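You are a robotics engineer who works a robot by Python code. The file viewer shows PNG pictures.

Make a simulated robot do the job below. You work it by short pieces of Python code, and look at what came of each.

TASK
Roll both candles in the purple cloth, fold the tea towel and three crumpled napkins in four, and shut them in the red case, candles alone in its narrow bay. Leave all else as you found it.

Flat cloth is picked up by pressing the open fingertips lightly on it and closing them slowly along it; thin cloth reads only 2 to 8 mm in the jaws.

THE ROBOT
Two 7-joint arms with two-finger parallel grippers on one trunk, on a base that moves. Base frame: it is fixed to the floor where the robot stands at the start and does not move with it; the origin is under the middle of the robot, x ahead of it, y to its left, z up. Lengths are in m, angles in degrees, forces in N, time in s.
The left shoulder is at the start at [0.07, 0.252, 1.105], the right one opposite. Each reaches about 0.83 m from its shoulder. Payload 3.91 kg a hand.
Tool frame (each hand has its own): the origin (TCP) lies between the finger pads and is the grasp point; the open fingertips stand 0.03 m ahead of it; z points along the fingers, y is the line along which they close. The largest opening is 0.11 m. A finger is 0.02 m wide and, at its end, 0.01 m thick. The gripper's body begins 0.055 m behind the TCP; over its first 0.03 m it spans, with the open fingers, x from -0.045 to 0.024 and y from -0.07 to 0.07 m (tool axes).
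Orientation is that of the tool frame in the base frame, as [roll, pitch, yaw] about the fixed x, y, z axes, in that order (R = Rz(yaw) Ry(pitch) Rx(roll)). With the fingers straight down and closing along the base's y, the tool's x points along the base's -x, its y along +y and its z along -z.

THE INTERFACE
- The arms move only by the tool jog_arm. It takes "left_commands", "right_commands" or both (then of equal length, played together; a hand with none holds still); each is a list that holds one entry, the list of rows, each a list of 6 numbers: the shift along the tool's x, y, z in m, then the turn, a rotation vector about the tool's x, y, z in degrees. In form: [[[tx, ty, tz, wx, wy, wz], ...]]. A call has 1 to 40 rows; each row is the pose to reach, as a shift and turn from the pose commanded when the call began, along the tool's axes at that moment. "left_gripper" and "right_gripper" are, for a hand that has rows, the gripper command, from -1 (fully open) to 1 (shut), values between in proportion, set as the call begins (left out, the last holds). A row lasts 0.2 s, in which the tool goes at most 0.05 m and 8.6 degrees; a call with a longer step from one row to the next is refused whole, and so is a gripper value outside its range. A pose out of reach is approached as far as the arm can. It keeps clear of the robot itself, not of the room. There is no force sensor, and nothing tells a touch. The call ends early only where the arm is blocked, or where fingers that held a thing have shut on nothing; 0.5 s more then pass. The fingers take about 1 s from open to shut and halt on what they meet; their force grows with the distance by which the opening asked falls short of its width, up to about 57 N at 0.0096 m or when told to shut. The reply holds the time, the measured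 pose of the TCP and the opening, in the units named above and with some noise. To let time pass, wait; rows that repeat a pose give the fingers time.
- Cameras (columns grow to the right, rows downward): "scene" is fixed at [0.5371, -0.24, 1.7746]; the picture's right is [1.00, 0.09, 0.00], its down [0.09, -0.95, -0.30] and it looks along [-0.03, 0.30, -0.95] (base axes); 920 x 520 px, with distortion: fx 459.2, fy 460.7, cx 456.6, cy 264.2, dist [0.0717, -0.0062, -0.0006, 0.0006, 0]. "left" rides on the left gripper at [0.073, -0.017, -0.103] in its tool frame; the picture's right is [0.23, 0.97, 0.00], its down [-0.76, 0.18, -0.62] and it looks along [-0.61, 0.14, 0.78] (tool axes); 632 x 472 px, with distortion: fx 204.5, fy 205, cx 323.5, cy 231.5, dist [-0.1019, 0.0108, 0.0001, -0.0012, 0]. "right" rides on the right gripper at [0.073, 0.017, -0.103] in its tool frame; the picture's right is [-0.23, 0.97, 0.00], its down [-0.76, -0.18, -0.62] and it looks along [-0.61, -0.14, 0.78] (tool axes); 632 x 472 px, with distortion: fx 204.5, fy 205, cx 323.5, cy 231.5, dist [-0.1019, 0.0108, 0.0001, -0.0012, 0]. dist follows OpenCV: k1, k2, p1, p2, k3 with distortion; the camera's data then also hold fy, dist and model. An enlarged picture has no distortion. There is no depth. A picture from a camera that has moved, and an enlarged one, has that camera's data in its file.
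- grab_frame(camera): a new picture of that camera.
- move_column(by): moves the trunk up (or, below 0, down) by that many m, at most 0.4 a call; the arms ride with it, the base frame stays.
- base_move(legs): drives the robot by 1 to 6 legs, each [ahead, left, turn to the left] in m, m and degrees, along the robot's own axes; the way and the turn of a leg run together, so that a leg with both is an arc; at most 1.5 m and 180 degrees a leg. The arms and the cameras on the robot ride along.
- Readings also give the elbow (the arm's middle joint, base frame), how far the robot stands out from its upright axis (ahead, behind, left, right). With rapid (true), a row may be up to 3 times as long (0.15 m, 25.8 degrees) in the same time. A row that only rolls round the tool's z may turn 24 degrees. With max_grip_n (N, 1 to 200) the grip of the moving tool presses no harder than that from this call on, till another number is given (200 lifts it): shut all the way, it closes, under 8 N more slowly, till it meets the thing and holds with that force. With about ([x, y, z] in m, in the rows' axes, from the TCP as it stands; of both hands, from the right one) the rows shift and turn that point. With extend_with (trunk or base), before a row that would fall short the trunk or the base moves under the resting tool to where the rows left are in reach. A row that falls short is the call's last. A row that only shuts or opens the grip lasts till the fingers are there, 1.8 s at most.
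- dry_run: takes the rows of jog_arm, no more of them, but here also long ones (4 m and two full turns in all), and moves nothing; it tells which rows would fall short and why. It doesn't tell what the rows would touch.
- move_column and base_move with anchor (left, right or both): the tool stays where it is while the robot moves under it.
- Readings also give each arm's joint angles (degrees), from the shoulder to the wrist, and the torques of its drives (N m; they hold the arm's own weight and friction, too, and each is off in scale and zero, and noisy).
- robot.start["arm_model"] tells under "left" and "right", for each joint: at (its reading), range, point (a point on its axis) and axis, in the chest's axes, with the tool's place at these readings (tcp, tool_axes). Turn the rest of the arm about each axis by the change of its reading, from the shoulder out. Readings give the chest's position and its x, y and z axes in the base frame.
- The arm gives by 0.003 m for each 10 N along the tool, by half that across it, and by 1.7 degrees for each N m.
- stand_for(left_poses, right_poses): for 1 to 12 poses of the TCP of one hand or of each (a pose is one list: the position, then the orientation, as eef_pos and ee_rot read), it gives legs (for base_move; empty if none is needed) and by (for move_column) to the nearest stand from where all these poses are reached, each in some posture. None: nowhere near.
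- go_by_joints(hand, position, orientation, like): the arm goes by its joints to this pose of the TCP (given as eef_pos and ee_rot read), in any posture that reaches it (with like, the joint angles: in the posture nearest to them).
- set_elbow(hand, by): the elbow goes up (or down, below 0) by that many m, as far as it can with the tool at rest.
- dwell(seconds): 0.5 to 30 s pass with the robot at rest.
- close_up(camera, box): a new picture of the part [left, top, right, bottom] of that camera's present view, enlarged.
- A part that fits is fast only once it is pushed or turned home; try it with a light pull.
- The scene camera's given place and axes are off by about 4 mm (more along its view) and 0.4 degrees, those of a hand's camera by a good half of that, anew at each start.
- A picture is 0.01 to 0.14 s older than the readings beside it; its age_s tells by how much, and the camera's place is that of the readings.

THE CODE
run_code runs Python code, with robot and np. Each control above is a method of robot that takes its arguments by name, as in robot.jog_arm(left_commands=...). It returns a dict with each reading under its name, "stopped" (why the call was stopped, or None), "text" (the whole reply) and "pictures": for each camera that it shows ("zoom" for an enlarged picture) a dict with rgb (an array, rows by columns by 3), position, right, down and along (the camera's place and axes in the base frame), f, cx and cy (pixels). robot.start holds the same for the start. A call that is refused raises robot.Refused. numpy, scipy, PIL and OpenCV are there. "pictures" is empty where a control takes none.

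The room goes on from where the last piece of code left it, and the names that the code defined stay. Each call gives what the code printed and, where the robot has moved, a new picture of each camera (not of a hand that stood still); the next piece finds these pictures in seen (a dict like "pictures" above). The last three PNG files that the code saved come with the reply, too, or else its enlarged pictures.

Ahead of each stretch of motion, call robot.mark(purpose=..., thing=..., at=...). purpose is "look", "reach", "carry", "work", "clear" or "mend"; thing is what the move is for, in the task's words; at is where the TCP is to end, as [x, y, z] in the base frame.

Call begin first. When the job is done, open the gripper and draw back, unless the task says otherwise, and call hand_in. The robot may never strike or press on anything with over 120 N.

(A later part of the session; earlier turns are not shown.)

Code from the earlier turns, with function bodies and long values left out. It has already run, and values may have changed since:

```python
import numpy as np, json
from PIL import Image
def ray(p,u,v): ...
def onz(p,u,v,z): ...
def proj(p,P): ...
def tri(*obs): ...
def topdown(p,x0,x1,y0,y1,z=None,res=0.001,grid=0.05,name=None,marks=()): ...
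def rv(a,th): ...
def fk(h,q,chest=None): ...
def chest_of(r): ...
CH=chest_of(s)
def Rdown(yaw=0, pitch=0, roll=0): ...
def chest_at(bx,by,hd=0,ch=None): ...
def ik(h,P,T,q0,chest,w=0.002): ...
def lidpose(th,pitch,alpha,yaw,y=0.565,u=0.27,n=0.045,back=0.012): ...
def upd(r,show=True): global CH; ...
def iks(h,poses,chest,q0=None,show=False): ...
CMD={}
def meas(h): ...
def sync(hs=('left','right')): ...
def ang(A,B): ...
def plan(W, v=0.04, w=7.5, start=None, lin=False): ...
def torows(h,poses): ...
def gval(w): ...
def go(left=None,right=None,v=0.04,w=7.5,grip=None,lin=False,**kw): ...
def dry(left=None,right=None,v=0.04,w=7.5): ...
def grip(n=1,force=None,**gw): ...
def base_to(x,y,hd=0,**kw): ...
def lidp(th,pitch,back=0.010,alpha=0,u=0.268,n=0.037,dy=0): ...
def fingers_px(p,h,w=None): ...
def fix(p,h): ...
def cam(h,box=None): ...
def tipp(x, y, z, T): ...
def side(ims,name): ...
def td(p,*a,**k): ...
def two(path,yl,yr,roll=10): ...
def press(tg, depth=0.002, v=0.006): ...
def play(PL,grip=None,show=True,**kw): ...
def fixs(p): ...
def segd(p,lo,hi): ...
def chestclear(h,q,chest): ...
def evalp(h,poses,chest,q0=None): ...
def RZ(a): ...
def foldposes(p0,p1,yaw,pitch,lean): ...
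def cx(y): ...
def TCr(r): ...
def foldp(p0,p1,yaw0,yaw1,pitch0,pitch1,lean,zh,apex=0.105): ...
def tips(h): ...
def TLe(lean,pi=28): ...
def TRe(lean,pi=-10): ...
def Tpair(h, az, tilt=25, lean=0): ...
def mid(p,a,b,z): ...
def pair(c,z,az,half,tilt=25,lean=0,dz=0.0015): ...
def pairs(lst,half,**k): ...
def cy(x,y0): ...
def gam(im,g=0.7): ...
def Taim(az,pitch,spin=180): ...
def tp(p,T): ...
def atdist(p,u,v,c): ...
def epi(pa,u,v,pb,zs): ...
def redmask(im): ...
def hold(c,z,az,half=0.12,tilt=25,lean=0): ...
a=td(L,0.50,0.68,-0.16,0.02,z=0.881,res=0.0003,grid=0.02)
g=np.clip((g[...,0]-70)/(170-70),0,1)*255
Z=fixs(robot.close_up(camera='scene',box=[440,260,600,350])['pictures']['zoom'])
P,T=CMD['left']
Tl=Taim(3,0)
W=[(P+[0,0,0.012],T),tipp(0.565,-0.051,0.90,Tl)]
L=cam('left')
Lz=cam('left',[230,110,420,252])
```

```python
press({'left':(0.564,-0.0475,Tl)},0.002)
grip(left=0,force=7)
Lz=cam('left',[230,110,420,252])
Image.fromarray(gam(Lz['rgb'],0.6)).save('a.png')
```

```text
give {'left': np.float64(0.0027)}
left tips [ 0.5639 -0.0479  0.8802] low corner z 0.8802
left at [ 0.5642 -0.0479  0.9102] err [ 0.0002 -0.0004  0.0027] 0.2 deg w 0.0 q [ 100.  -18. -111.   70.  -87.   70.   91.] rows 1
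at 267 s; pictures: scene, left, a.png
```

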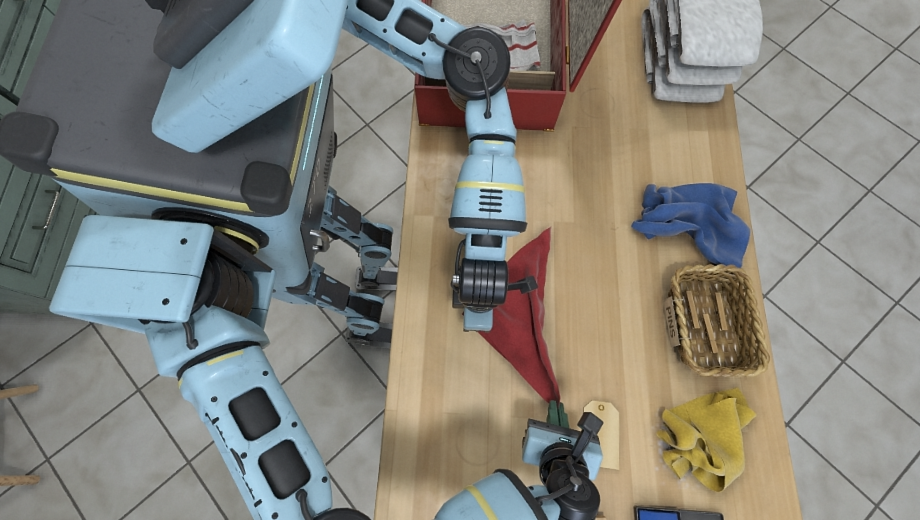

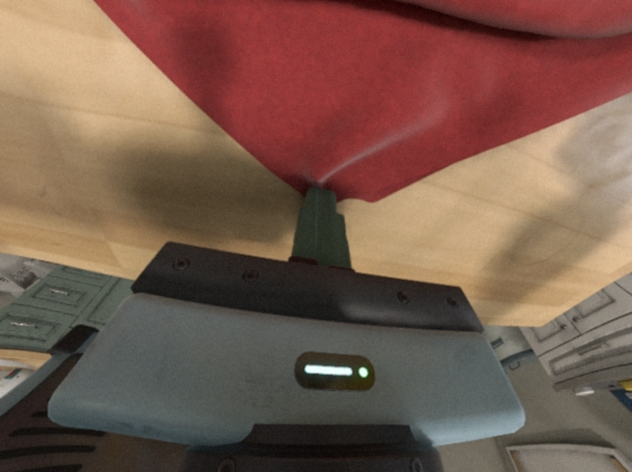

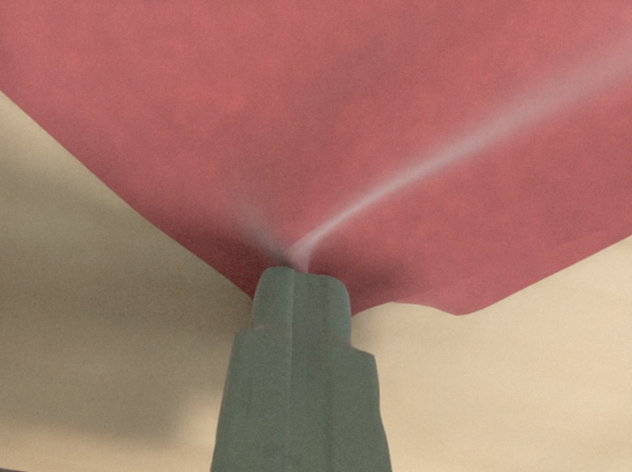

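```python
A=np.array([0.564,-0.048,0.88])
def arcA(el,az,r): 
    e,a=np.radians([el,az]);return A+r*np.array([np.cos(e)*np.cos(a),np.cos(e)*np.sin(a),np.sin(e)])
W=[tp(arcA(25,-48,0.222),Taim(92,37)),tp(arcA(43,-48,0.221),Taim(105,37)),tp(arcA(60,-48,0.220),Taim(118,37))]
print(iks('right',W,CH,show=True))
robot.mark(purpose='mend',thing='red napkin',at=W[-1][0].round(3).tolist())
if dry(right=W): go(right=W,v=0.035,max_grip_n=50)
robot.dwell(seconds=0.5)
L=cam('left');R=cam('right')
Z=fixs(robot.close_up(camera='scene',box=[420,210,620,400])['pictures']['zoom'])
Image.fromarray(gam(Z['rgb'],0.7)).save('b.png')
```

```text
[ 0.699 -0.216  0.998] e 0.000 a 0 [ 113.   57. -119.   80.  -41.   64.  -89.] elbow [ 0.42 -0.4   1.25]
    [ 0.677 -0.186  1.055] e 0.000 a 0 [ 119.   56. -118.   84.  -41.   73.  -91.] elbow [ 0.42 -0.39  1.27]
    [ 0.646 -0.146  1.094] e 0.000 a 0 [ 123.   54. -116.   90.  -41.   79.  -92.] elbow [ 0.43 -0.39  1.29]
(array([0.    , 0.0008]), array([ 123.2725,   53.7018, -115.9255,   90.0185,  -40.873 ,   79.3263,  -92.3608]))
dry 6 rows: every row is in reach
right at [ 0.6458 -0.1467  1.0961] err [-0.0003 -0.001   0.0016] 0.3 deg w 0.0016 q [ 123.   54. -115.   90.  -41.   80.  -92.] rows 7
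at 269 s; pictures: scene, right, b.png
```

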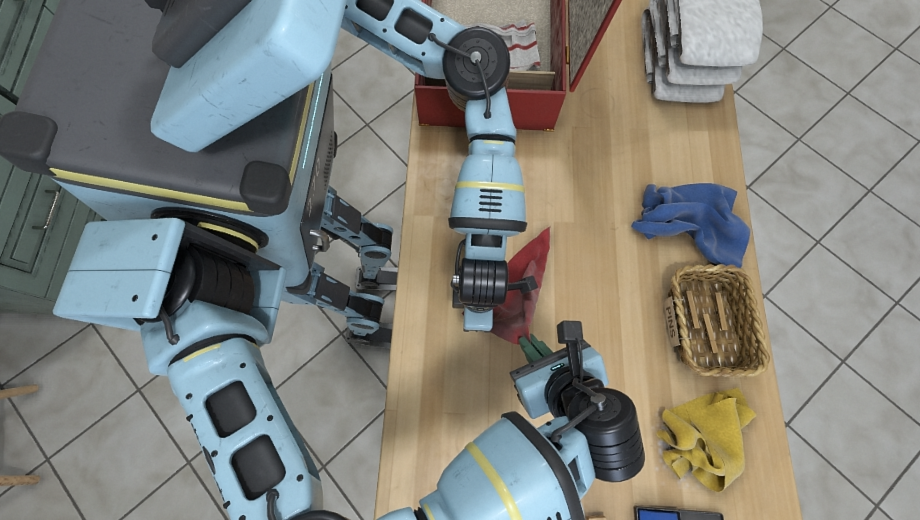

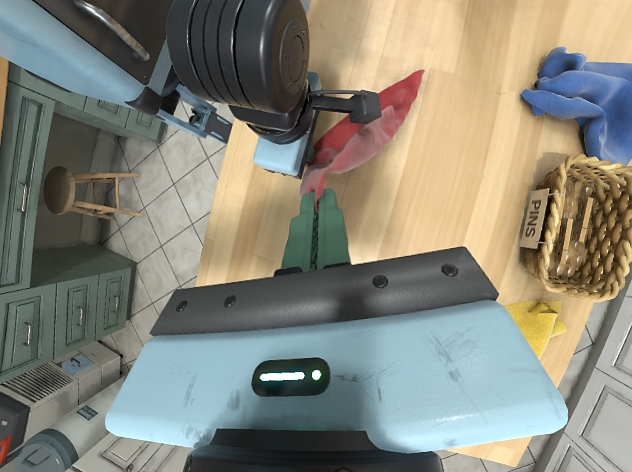

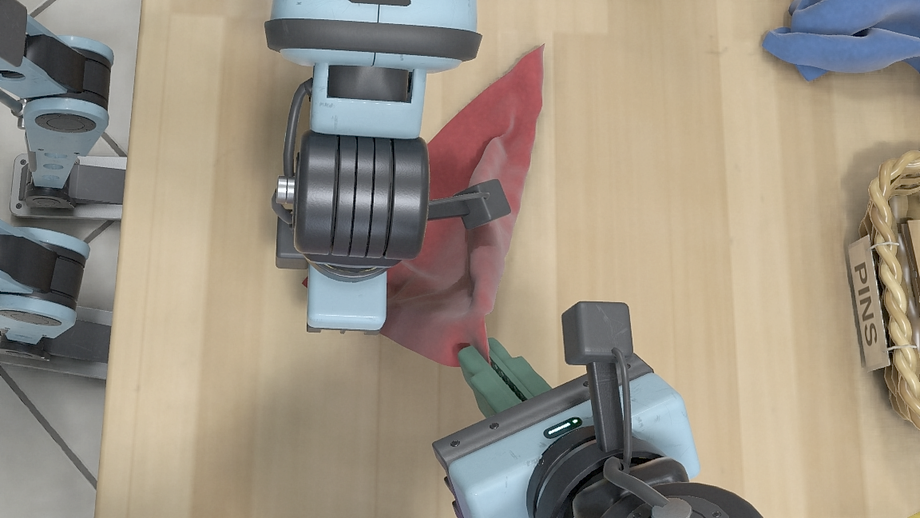

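```python
L=cam('left');Lz=cam('left',[250,0,632,285]);Rz_=cam('right',[250,60,440,215])
Image.fromarray(gam(L['rgb'],0.6)).save('a.png')
side([gam(Lz['rgb'],0.6),gam(Rz_['rgb'],0.7)],'b.png')
```

```text
at 269 s; pictures: a.png, b.png
```

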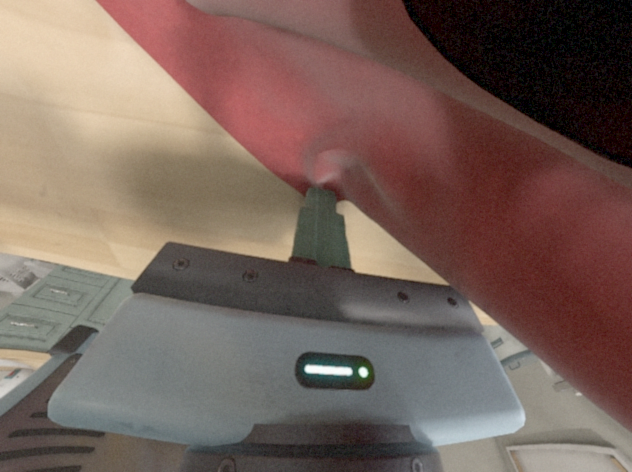

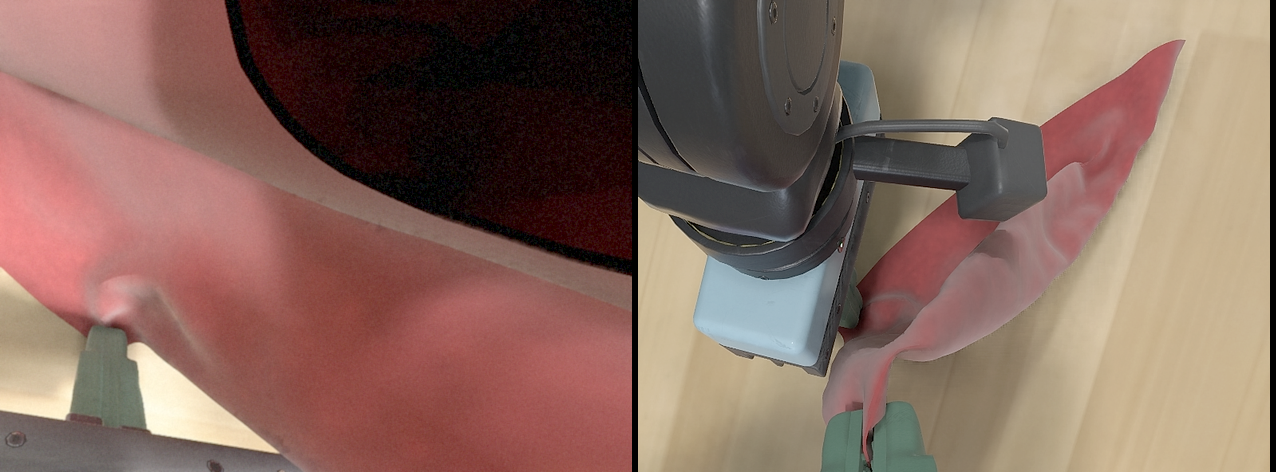

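```python
def arcB(hz,ht,az): a=np.radians(az);return A+np.array([hz*np.cos(a),hz*np.sin(a),ht])
W=[tp(arcB(0.145,0.15,-56),Taim(120,37)),tp(arcB(0.185,0.085,-60),Taim(120,37))]
robot.mark(purpose='mend',thing='red napkin',at=W[-1][0].round(3).tolist())
if dry(right=W): go(right=W,v=0.035,max_grip_n=50)
P,T=CMD['left'];Tl=Taim(33,0)
W=[(P+[0,0,0.014],T),tipp(0.572,-0.068,0.915,Tl)]
print(iks('left',W,CH,show=True))
if dry(left=W):
    go(left=W[:1],v=0.02,show=False)
    go(left=W[1:],w=8.4,grip={'left':0.046},max_grip_n=200)
L=cam('left');Lz=cam('left',[200,70,440,250])
side([gam(td(L,0.48,0.70,-0.19,0.03,z=0.881,res=0.0004,grid=0.02),0.7),gam(Lz['rgb'],0.7)],'a.png')
```

```text
dry 4 rows: every row is in reach
right at [ 0.6654 -0.2241  0.9896] err [-0.0001 -0.0002  0.0006] 0.3 deg w 0.0016 q [ 110.   53. -117.   74.  -43.   81. -112.] rows 5
    [ 0.564 -0.048  0.922] e 0.000 a 0 [ 101.  -18. -110.   71.  -86.   71.   92.] elbow [0.53 0.24 1.21]
    [ 0.572 -0.068  0.945] e 0.000 a 0 [ 103.  -21. -108.   65.  -83.   73.  118.] elbow [0.52 0.22 1.22]
(array([0.    , 0.0033]), array([ 103.0232,  -21.    , -108.1661,   65.2327,  -83.1034,   73.4923,  118.4826]))
dry 5 rows: left hand would fall short: row 5 (row 5: the arm would meet the robot's body; short by 0.005 m and 4.0 degrees; no clear posture reaches the last pose from here; it does with the base -0.071 m ahead and -0.071 to the left; it does with the tool turned by [-3.0, -15.0, 0.0] degrees about the base axes; with extend_with the robot looks for a place from which the rows are in reach)
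at 271 s; pictures: scene, right, a.png
```

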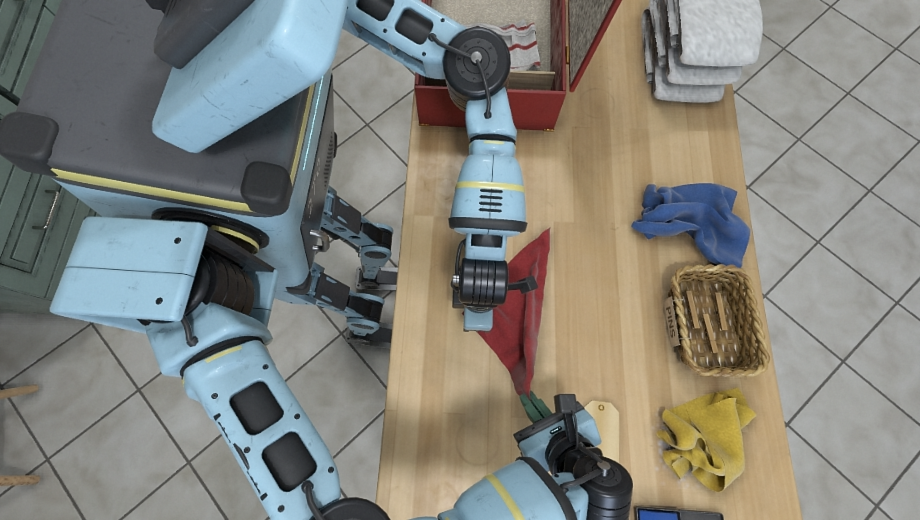

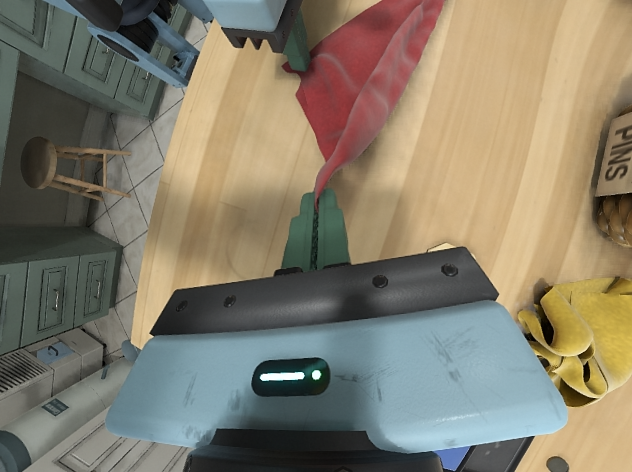

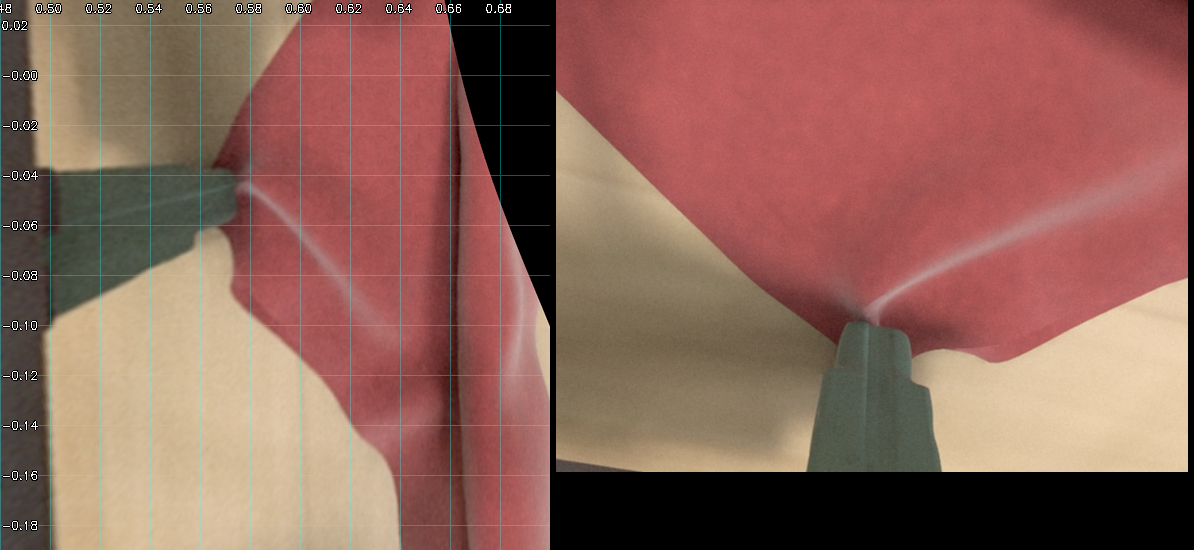

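```python
def enh(im,lo=2,hi=98,mask=None):
    g=im.astype(float);m=redmask(im) if mask is None else mask
    v=g.sum(2);a,b=np.percentile(v[m>0],[lo,hi]);v=np.clip((v-a)/(b-a),0,1)*255
    o=np.repeat(v[...,None],3,2);return o.astype(np.uint8)
Lz=cam('left',[310,140,450,245]);Rz_=cam('right',[260,40,380,130])
side([gam(Lz['rgb'],0.7),gam(Rz_['rgb'],0.7)],'a.png')
try: side([enh(Lz['rgb']),enh(Rz_['rgb'])],'b.png')
except Exception as e: print(e)
Z=fixs(robot.close_up(camera='scene',box=[450,300,600,400])['pictures']['zoom'])
Image.fromarray(gam(Z['rgb'],0.7)).save('c.png')
```

```text
at 271 s; pictures: a.png, b.png, c.png
```

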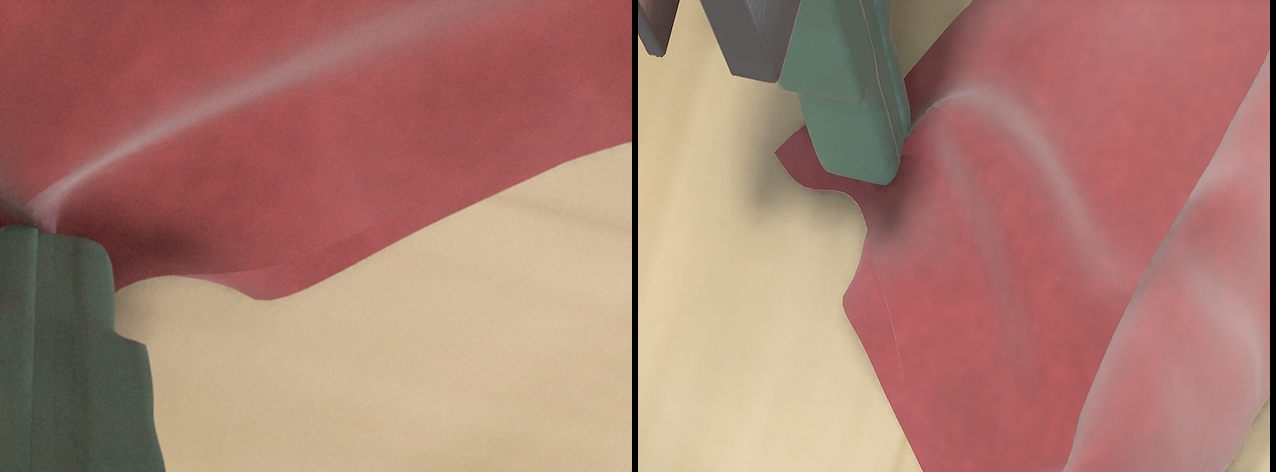

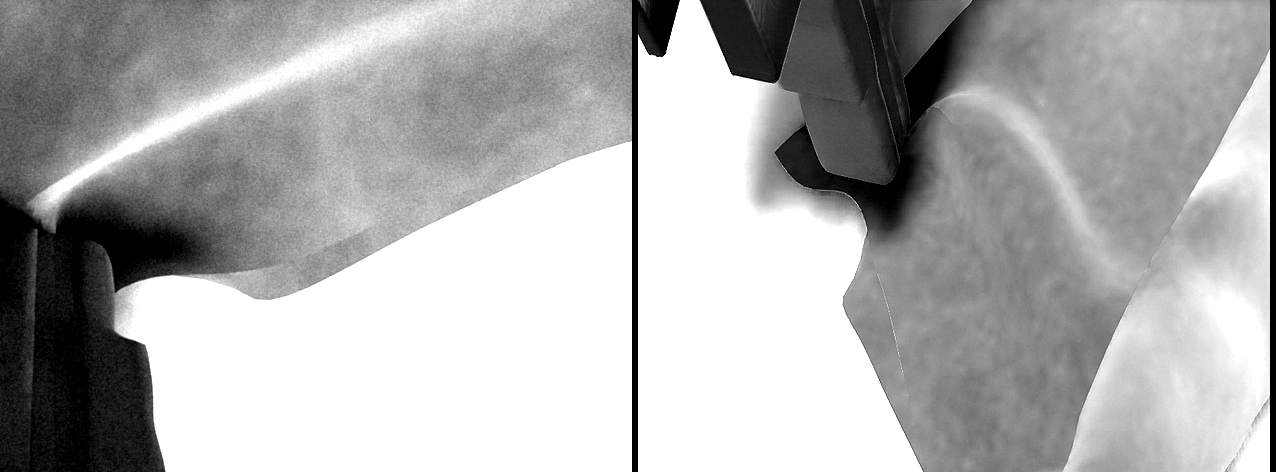

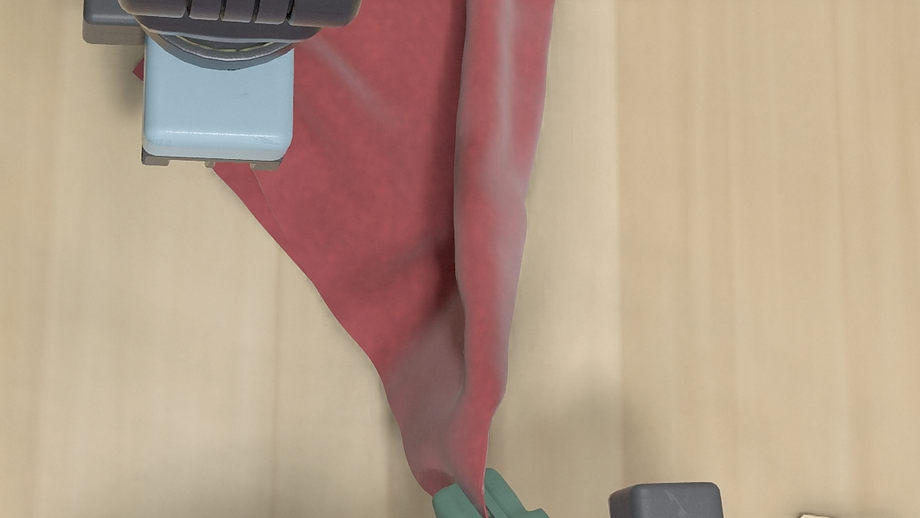

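```python
P,T=CMD['left'];Pr,Tr=CMD['right']
WL=[(P+[0,0.004,0.02],T),tp((0.55,0.04,0.96),Taim(-20,25)),tp((0.55,0.11,1.01),Taim(-45,55))]
WR=[(Pr+[0,0,0.004],Tr),tp((0.67,-0.14,1.10),Taim(100,40)),tp((0.68,-0.05,1.27),Taim(80,45))]
print(iks('left',WL,CH,show=True));print(iks('right',WR,CH,show=True))
robot.mark(purpose='mend',thing='red napkin',at=WR[-1][0].round(3).tolist())
if dry(left=WL,right=WR):
    go(left=WL,right=WR,v=[0.02,0.04,0.04],max_grip_n=50)
    robot.dwell(seconds=1.0)
L=cam('left');R=cam('right')
Z=fixs(robot.close_up(camera='scene',box=[430,200,690,400])['pictures']['zoom'])
side([gam(L['rgb'],0.7),gam(R['rgb'],0.7)],'a.png')
Image.fromarray(gam(Z['rgb'],0.7)).save('b.png')
```

```text
[ 0.564 -0.044  0.928] e 0.000 a 0 [ 102.  -17. -109.   73.  -86.   71.   92.] elbow [0.53 0.25 1.21]
    [0.538 0.044 0.987] e 0.000 a 0 [ 114.    0. -111.  116. -116.   70.  104.] elbow [0.55 0.34 1.28]
    [0.533 0.127 1.027] e 0.004 a 1 [  75.   35.  -86.  142. -162.   71.   62.] elbow [0.47 0.54 1.1 ]
(array([0.0038, 0.5792]), array([  75.136 ,   35.2768,  -86.243 ,  142.    , -162.    ,   71.4267,   62.4969]))
    [ 0.666 -0.224  0.993] e 0.000 a 0 [ 110.   53. -117.   74.  -43.   81. -111.] elbow [ 0.44 -0.39  1.24]
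    [ 0.673 -0.159  1.123] e 0.000 a 0 [ 125.   57. -115.   89.  -39.   74.  -80.] elbow [ 0.41 -0.4   1.3 ]
    [ 0.676 -0.071  1.291] e 0.000 a 0 [ 143.   51. -112.   94.  -35.   64.  -45.] elbow [ 0.4  -0.38  1.37]
(array([0.    , 0.0054]), array([ 143.2079,   51.1834, -111.9151,   93.9776,  -35.1678,   64.2559,  -45.3074]))
dry 11 rows: every row is in reach
left at [0.5333 0.1271 1.028 ] err [ 0.0007 -0.0003  0.0008] 0.6 deg w 0.0 q [  86.   36.  -97.  143. -164.   69.   73.] rows 12
right at [ 0.6765 -0.0723  1.2927] err [ 0.0002 -0.0014  0.0015] 0.4 deg w 0.0016 q [ 143.   51. -112.   94.  -35.   64.  -46.] rows 12
at 277 s; pictures: scene, right, left, a.png, b.png
```

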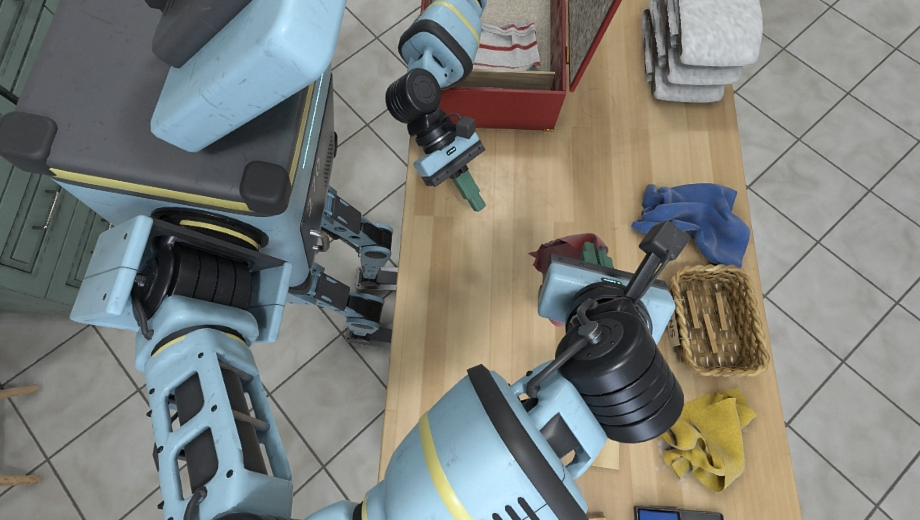

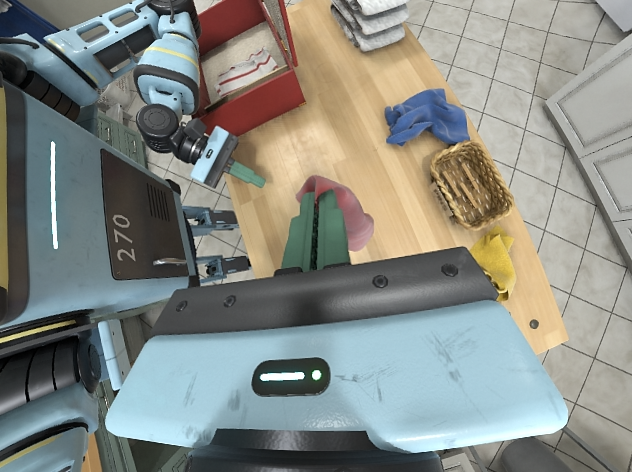

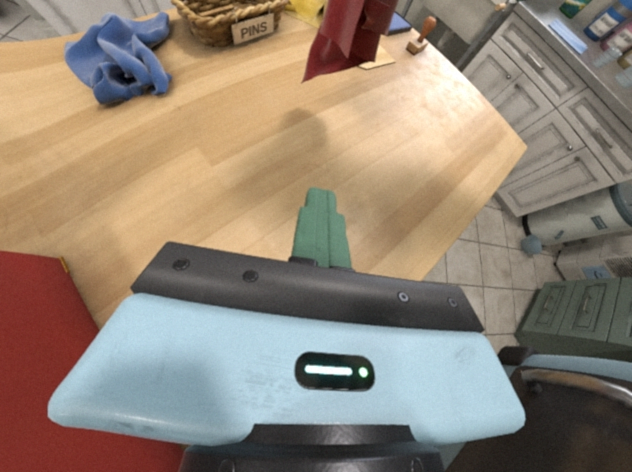

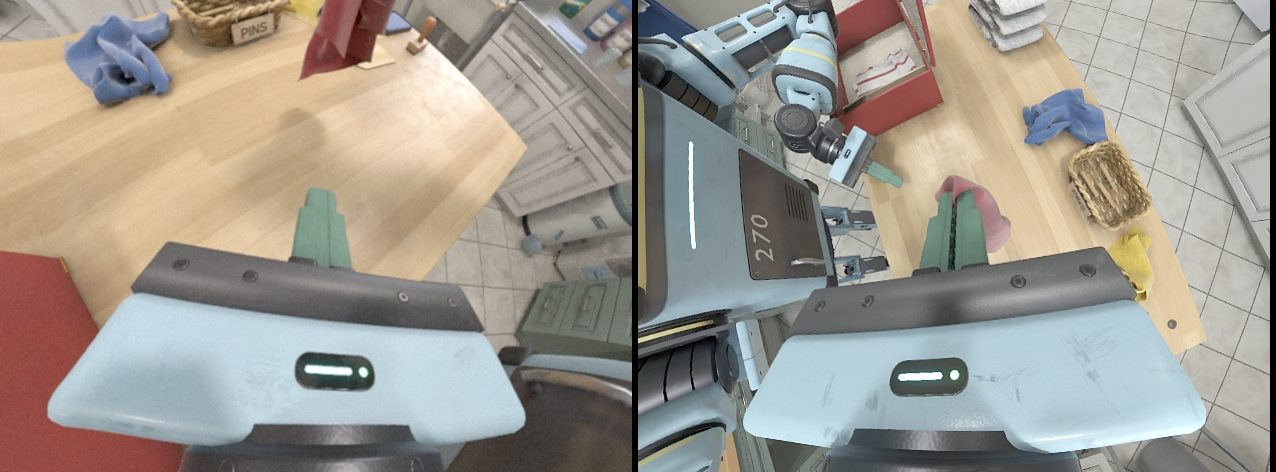

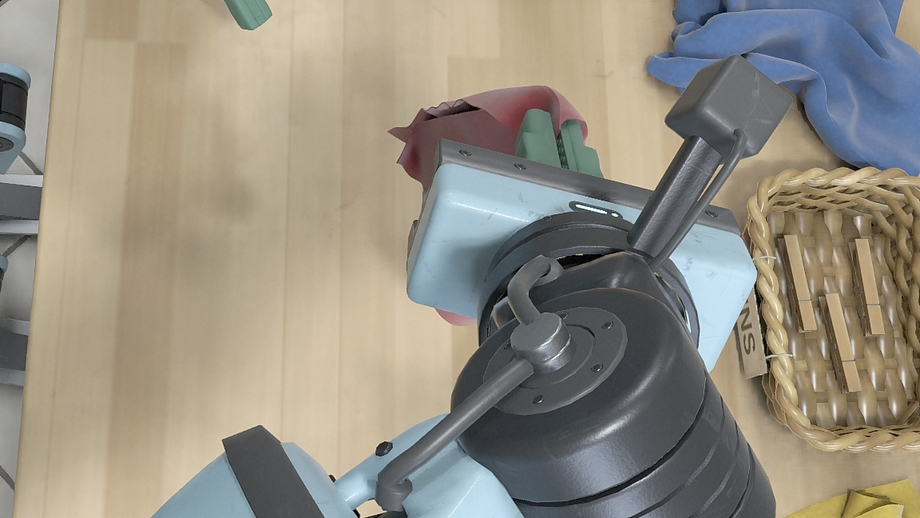

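```python
WL=[tp((0.60,0.10,1.07),Taim(-62,72))]
print(iks('left',WL,CH,show=True))
robot.mark(purpose='reach',thing='red napkin, side corner',at=WL[-1][0].round(3).tolist())
if dry(left=WL): go(left=WL,grip={'left':0.035},max_grip_n=200)
robot.dwell(seconds=0.5)
L=cam('left')
Image.fromarray(gam(L['rgb'],0.7)).save('a.png')
Lz=cam('left',[200,0,460,195])
Z=fixs(robot.close_up(camera='scene',box=[500,210,620,300])['pictures']['zoom'])
side([gam(Lz['rgb'],0.6),gam(Z['rgb'],0.6)],'b.png')
```

```text
[0.587 0.125 1.079] e 0.000 a 0 [  84.   46.  -89.  133. -162.   30.   57.] elbow [0.46 0.59 1.15]
(array([0.   , 0.008]), array([  84.4292,   46.3243,  -89.3062,  133.1077, -162.    ,   30.0415,   57.3229]))
dry 4 rows: every row is in reach
left at [0.5873 0.1258 1.0801] err [0.0007 0.0006 0.0008] 0.4 deg w 0.0351 q [  80.   46.  -84.  133. -158.   31.   51.] rows 4
at 280 s; pictures: scene, left, a.png, b.png
```

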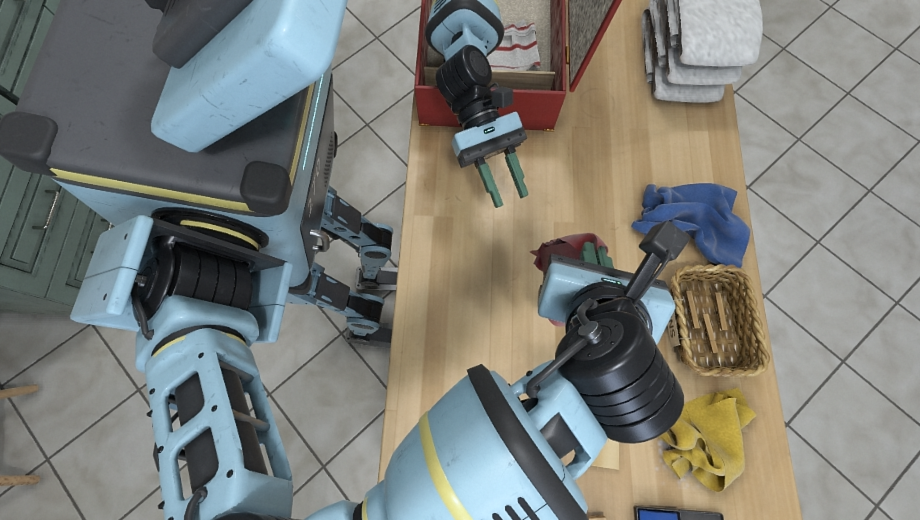

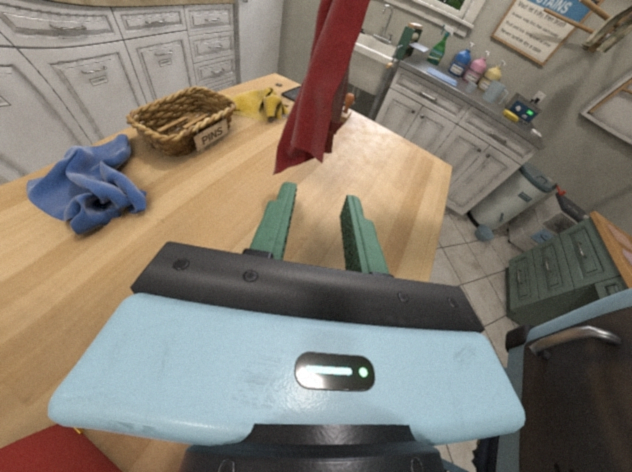

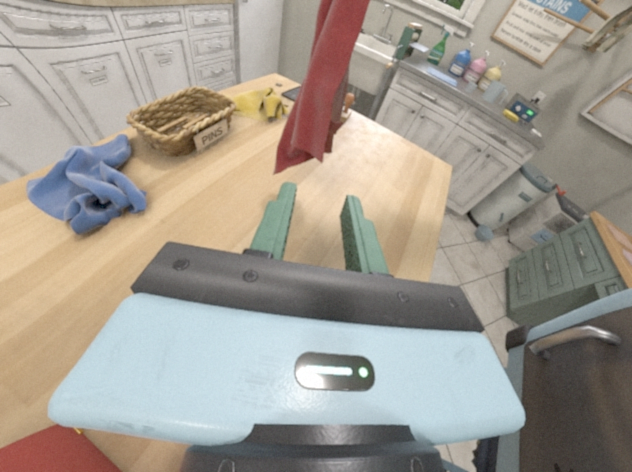

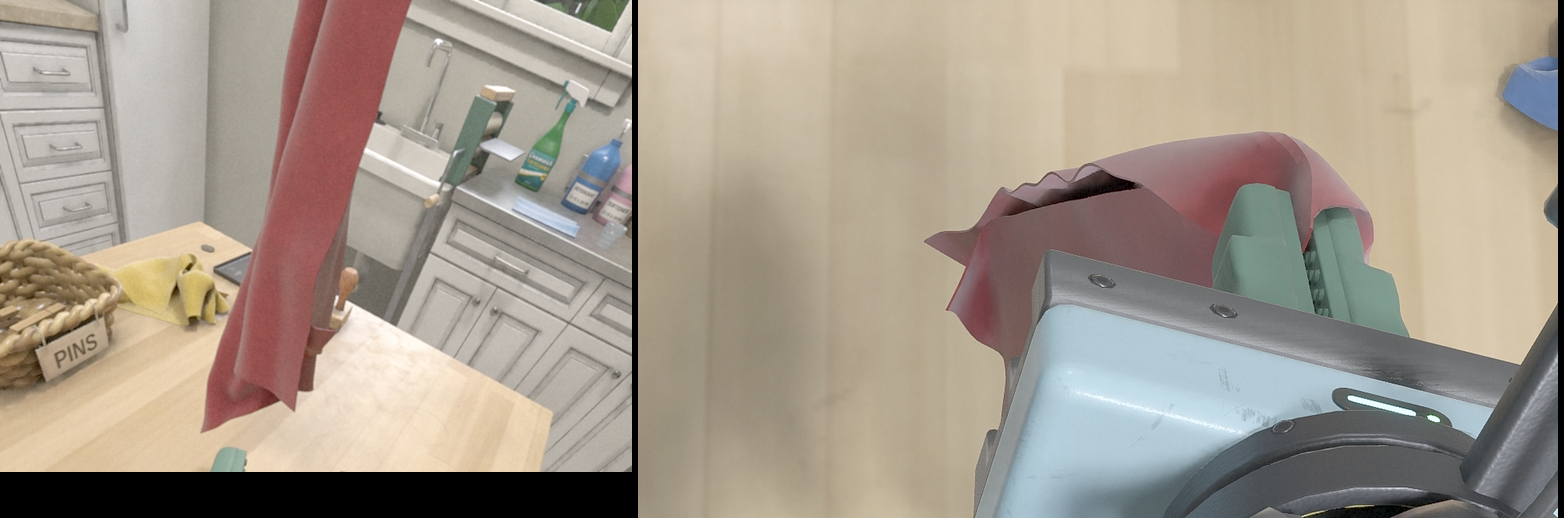

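```python
Lz2=cam('left',[265,100,365,175])
Image.fromarray(gam(Lz2['rgb'],0.55)).save('a.png')
print(Z['rgb'].shape)
for uv in ((296,411),(203,432),(334,330),(316,354)):
    for zv in ((286,241),(309,310)):
        print(uv,zv,tri((Lz,*uv),(Z,*zv)))
```

```text
(518, 920, 3)
(296, 411) (286, 241) (array([0.6389, 0.0248, 1.04  ]), [0.0021, 0.0021])
(296, 411) (309, 310) (array([0.6471, 0.0082, 1.0266]), [0.0034, 0.0034])
(203, 432) (286, 241) (array([0.6629, 0.0461, 1.0084]), [0.0193, 0.0193])
(203, 432) (309, 310) (array([0.6741, 0.0307, 0.9907]), [0.0201, 0.0201])
(334, 330) (286, 241) (array([0.6349, 0.0097, 1.0837]), [0.0002, 0.0002])
(334, 330) (309, 310) (array([ 0.6422, -0.0072,  1.075 ]), [0.0013, 0.0013])
(316, 354) (286, 241) (array([0.6377, 0.0147, 1.0705]), [0.0008, 0.0008])
(316, 354) (309, 310) (array([ 0.6454, -0.002 ,  1.0604]), [0.0002, 0.0002])
at 280 s; pictures: a.png
```

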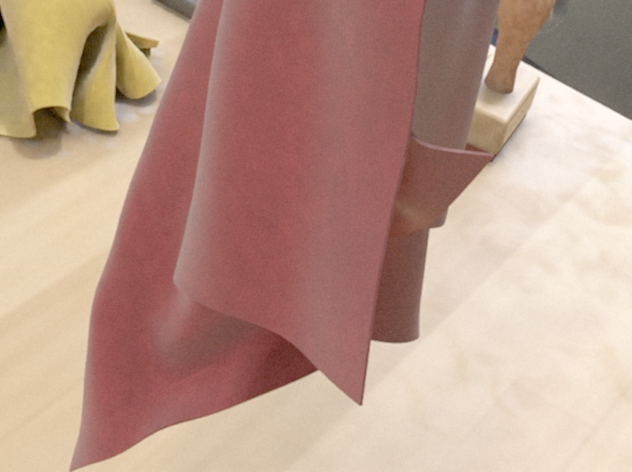

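```python
for zv in ((362,190),(340,215),(380,183)):
    print(zv,tri((Lz2,361,404),(Z,*zv)))
print('fold',tri((Lz2,418,341),(Z,309,310)))
print('tip',tri((Lz2,492,154),(Z,286,241)))
D_=tips('right')
o,d=ray(Lz2,361,404)
for t in np.arange(0.2,0.32,0.02): X=o+d*t;print(round(t,2),X.round(3),np.linalg.norm(X-D_).round(3),np.round(proj(Z,X)))
o,d=ray(Lz2,72,470)
for t in np.arange(0.28,0.42,0.03): X=o+d*t;print('B',round(t,2),X.round(3),np.linalg.norm(X-D_).round(3),np.round(proj(Z,X)))
for c in ((0.645,0.03,1.045),(0.72,0.12,1.045),(0.78,0.16,1.045)):
  for az in (-45,-25,-5,15):
    print(c,az,[evalp('left',[tp(np.array(c)-0.05*Taim(az,p)[:,2],Taim(az,p)),tp(c,Taim(az,p))],CH) for p in (50,65)])
```

```text
(362, 190) (array([0.6473, 0.0358, 1.0489]), [0.014, 0.014])
(340, 215) (array([0.6457, 0.0304, 1.044 ]), [0.0102, 0.0102])
(380, 183) (array([0.6495, 0.0372, 1.0503]), [0.0167, 0.0167])
fold (array([0.6434, 0.0029, 1.0416]), [0.005, 0.005])
tip (array([0.6341, 0.0093, 1.0839]), [0.001, 0.001])
0.2 [0.627 0.051 1.06 ] 0.241 [[251. 130.]]
0.22 [0.633 0.036 1.048] 0.244 [[263. 194.]]
0.24 [0.639 0.022 1.036] 0.25 [[276. 257.]]
0.26 [0.645 0.007 1.024] 0.257 [[288. 318.]]
0.28 [ 0.651 -0.008  1.012] 0.265 [[300. 379.]]
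0.3 [ 0.657 -0.023  1.   ] 0.274 [[312. 438.]]
B 0.28 [0.695 0.037 0.992] 0.294 [[437. 270.]]
B 0.31 [0.708 0.02  0.972] 0.31 [[466. 345.]]
B 0.34 [0.722 0.003 0.951] 0.328 [[494. 419.]]
B 0.37 [ 0.736 -0.014  0.931] 0.347 [[521. 489.]]
B 0.4 [ 0.75  -0.032  0.911] 0.368 [[548. 558.]]
(0.645, 0.03, 1.045) -45 [(np.float64(0.0), np.float64(0.106), 118, 126, 20, 69), (np.float64(0.005), np.float64(0.096), 122, 132, 20, 68)]
(0.645, 0.03, 1.045) -25 [(np.float64(0.0), np.float64(0.066), 116, 125, 10, 94), (np.float64(0.0), np.float64(0.047), 121, 130, 5, 88)]
(0.645, 0.03, 1.045) -5 [(np.float64(0.0), np.float64(0.048), 109, 115, -1, 112), (np.float64(0.0), np.float64(0.026), 112, 119, -3, 112)]
(0.645, 0.03, 1.045) 15 [(np.float64(0.0), np.float64(0.019), 97, 100, -12, 112), (np.float64(0.0), np.float64(-0.005), 97, 101, -20, 112)]
(0.72, 0.12, 1.045) -45 [(np.float64(0.0), np.float64(0.142), 112, 120, 34, 53), (np.float64(0.0), np.float64(0.152), 116, 125, 38, 42)]
(0.72, 0.12, 1.045) -25 [(np.float64(0.0), np.float64(0.125), 115, 124, 27, 78), (np.float64(0.011), np.float64(0.115), 119, 129, 23, 68)]
(0.72, 0.12, 1.045) -5 [(np.float64(0.0), np.float64(0.101), 111, 119, 17, 101), (np.float64(0.0), np.float64(0.096), 115, 124, 15, 98)]
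(0.72, 0.12, 1.045) 15 [(np.float64(0.0), np.float64(0.07), 101, 107, 5, 112), (np.float64(0.0), np.float64(0.057), 103, 109, 1, 112)]
(0.78, 0.16, 1.045) -45 [(np.float64(0.0), np.float64(0.147), 100, 109, 36, 47), (np.float64(0.0), np.float64(0.157), 105, 114, 40, 29)]
(0.78, 0.16, 1.045) -25 [(np.float64(0.0), np.float64(0.135), 105, 115, 31, 67), (np.float64(0.004), np.float64(0.14), 110, 121, 33, 63)]
(0.78, 0.16, 1.045) -5 [(np.float64(0.0), np.float64(0.114), 103, 112, 22, 89), (np.float64(0.0), np.float64(0.11), 108, 119, 21, 84)]
(0.78, 0.16, 1.045) 15 [(np.float64(0.0), np.float64(0.086), 95, 102, 11, 108), (np.float64(0.0), np.float64(0.085), 98, 106, 11, 107)]
at 280 s; pictures: none, as the robot has not moved
```

```python
C_=np.array([0.639,0.026,1.042]);Tl=Taim(-18,60)
WL=[tp((0.585,0.075,1.07),Taim(-38,66)),tp(C_-0.03*Tl[:,2],Tl)]
print(iks('left',WL,CH,show=True))
ok=dry(left=WL+[tp(C_+0.025*Tl[:,2],Tl)])
robot.mark(purpose='reach',thing='red napkin, side corner',at=tp(C_+0.022*Tl[:,2],Tl)[0].round(3).tolist())
if ok: go(left=WL,v=0.025,grip={'left':0.03},max_grip_n=200)
L=cam('left');Lz3=cam('left',[240,100,420,235])
Z=fixs(robot.close_up(camera='scene',box=[480,200,630,300])['pictures']['zoom'])
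side([gam(Lz3['rgb'],0.55),gam(Z['rgb'],0.6)],'b.png')
```

```text
[0.563 0.092 1.082] e 0.006 a 4 [ 111.   22. -109.  139. -162.   74.   99.] elbow [0.54 0.47 1.26]
    [0.59  0.042 1.072] e 0.000 a 0 [ 106.    5. -104.  123. -154.   93.  107.] elbow [0.55 0.37 1.24]
(array([0.0065, 4.3315]), array([ 106.2674,    4.6056, -104.4665,  123.3766, -154.1148,   92.8603,  107.0972]))
dry 8 rows: left hand would fall short: row 3, 4, 5, 6, 7, 8 (row 3: joint 5 at its end (1 is at the shoulder); short by 0.01 m and 7.0 degrees; another posture of the arm reaches the last pose; with extend_with the robot looks for a place from which the rows are in reach)
at 280 s; pictures: scene, b.png
```

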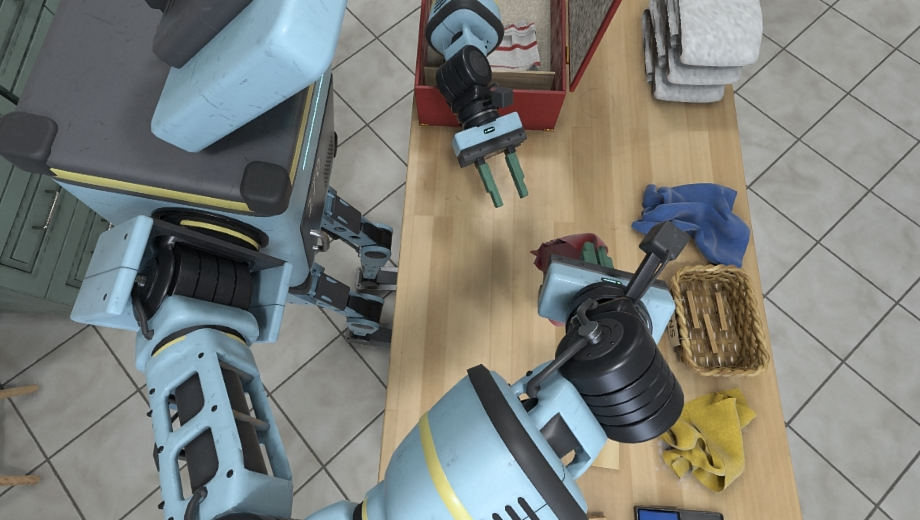

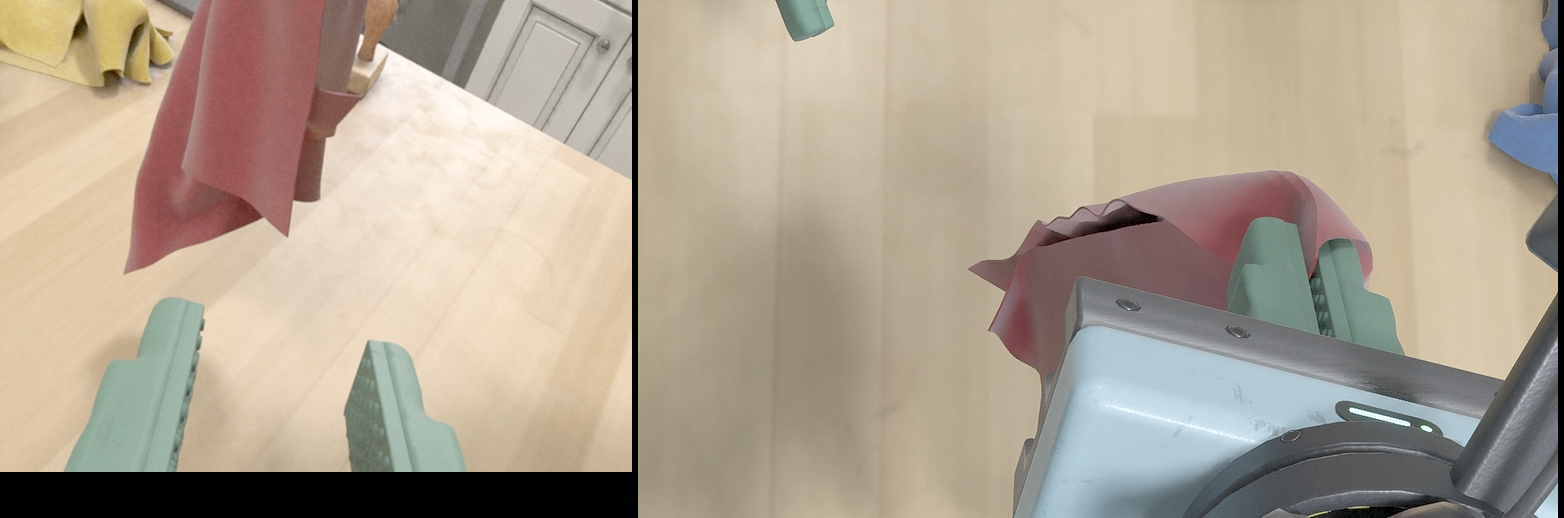

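```python
for az,p,mid in ((-18,55,45),(-18,50,40),(-25,55,45),(-25,50,35)):
    Tl=Taim(az,p)
    WL=[tp((0.60,0.07,1.075),Taim(-60,mid)),tp(C_-0.03*Tl[:,2]+[-0.003,0.004,0.003],Taim(az-12,p-5)),tp(C_-0.03*Tl[:,2],Tl)]
    print(az,p,mid);dry(left=WL+[tp(C_+0.025*Tl[:,2],Tl)])
```

```text
-18 55 45
dry 12 rows: every row is in reach
-18 50 40
dry 12 rows: every row is in reach
-25 55 45
dry 11 rows: every row is in reach
-25 50 35
dry 12 rows: every row is in reach
at 280 s; pictures: scene
```

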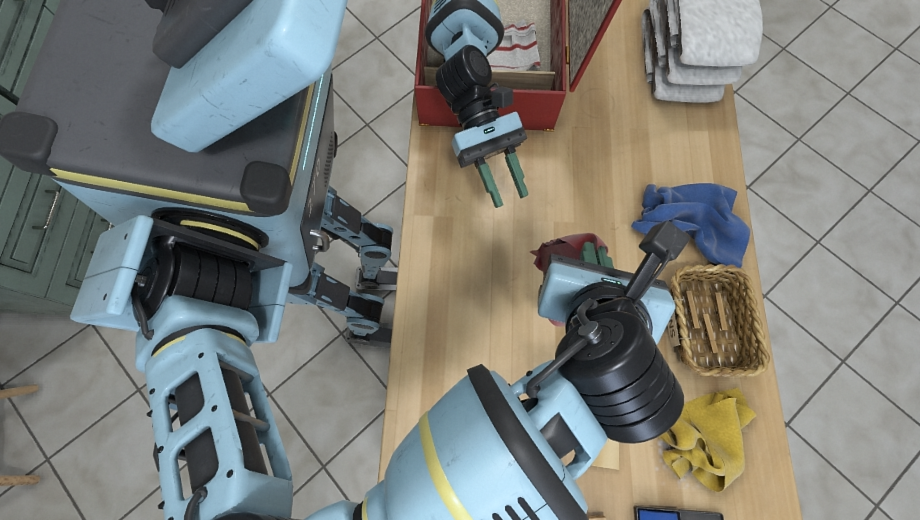

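```python
Tl=Taim(-18,55);G=np.array([0.639+0.018,0.026-0.002,1.052])
pre=G-0.05*Tl[:,2]
WL=[tp((0.60,0.07,1.08),Taim(-60,45)),tp(pre+[-0.003,0.006,0.003],Taim(-30,50)),tp(pre,Tl)]
if dry(left=WL+[tp(G,Tl)]): go(left=WL,v=0.025,grip={'left':0.03},max_grip_n=200)
L=cam('left');Lz3=cam('left',[240,100,420,235])
Z=fixs(robot.close_up(camera='scene',box=[480,200,630,300])['pictures']['zoom'])
side([gam(Lz3['rgb'],0.55),gam(Z['rgb'],0.6)],'b.png')
```

```text
dry 12 rows: every row is in reach
left at [0.5954 0.0445 1.0987] err [0.0007 0.0002 0.0008] 0.5 deg w 0.03 q [ 101.    7.  -93.  122. -149.   96.   96.] rows 10
at 282 s; pictures: scene, left, b.png
```

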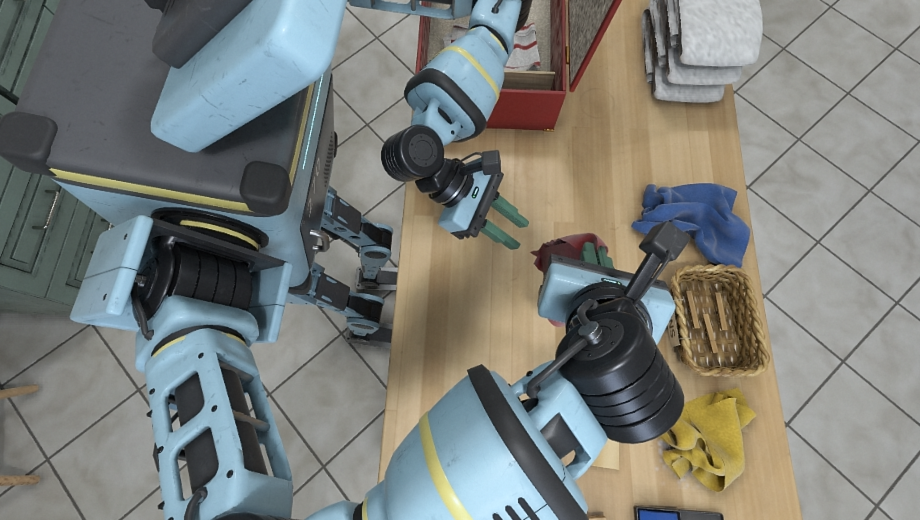

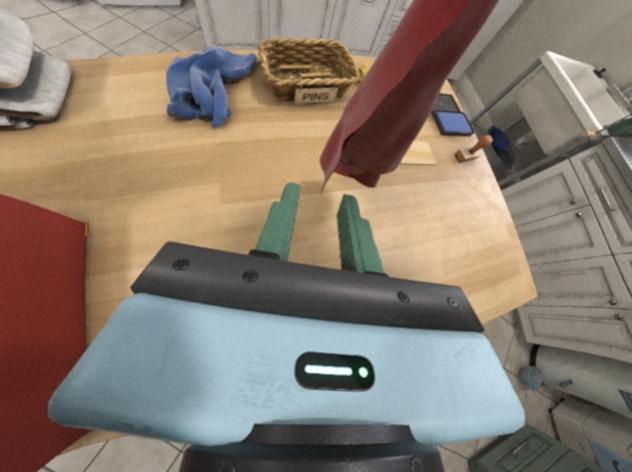

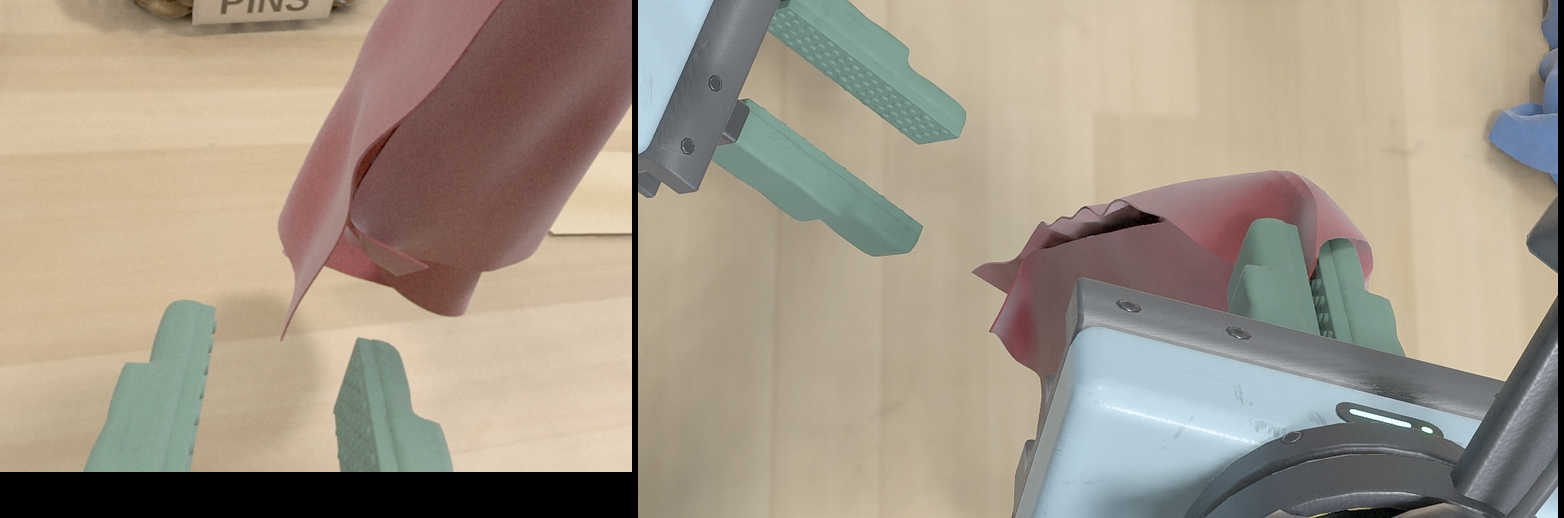

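```python
c1,e=tri((Lz2,361,404),(Lz3,282,340),(Z,334,272));print(c1,e,tri((Lz2,361,404),(Lz3,282,340)))
c2,e=tri((Lz2,492,154),(Lz3,428,269));print(c2,e)
print('ear base',tri((Lz2,413,135),(Lz3,349,226)),tri((Lz2,445,222),(Lz3,398,274)))
print('fold',tri((Lz2,418,341),(Lz3,462,315)))
print('AB',tri((Lz2,175,280),(Lz3,280,235)),tri((Lz2,290,340),(Lz3,297,275)))
print('DA',tri((Lz2,385,250),(Lz3,330,255)),tri((Lz2,410,130),(Lz3,352,195)))
P,T=meas('left')
for X in (c1,c2): print(T.T@(X-tips('left')))
```

```text
[0.6408 0.0242 1.0389] [0.0031, 0.0014, 0.0017] (array([0.6397, 0.0242, 1.0392]), [0.0023, 0.0023])
[ 0.6404 -0.0074  1.0758] [0.0015, 0.0015]
ear base (array([0.6471, 0.0149, 1.0841]), [0.0023, 0.0023]) (array([ 0.6458, -0.0056,  1.0618]), [0.0028, 0.0028])
fold (array([ 0.6643, -0.0616,  0.9957]), [0.0022, 0.0022])
AB (array([0.6842, 0.0169, 1.0334]), [0.0025, 0.0025]) (array([0.6621, 0.0149, 1.0361]), [0.0026, 0.0026])
DA (array([0.6492, 0.0139, 1.0641]), [0.0045, 0.0045]) (array([0.6507, 0.0139, 1.0858]), [0.0052, 0.0052])
[-0.0205  0.0053  0.0448]
[0.0148 0.0357 0.0312]
at 282 s; pictures: none, as the robot has not moved
```

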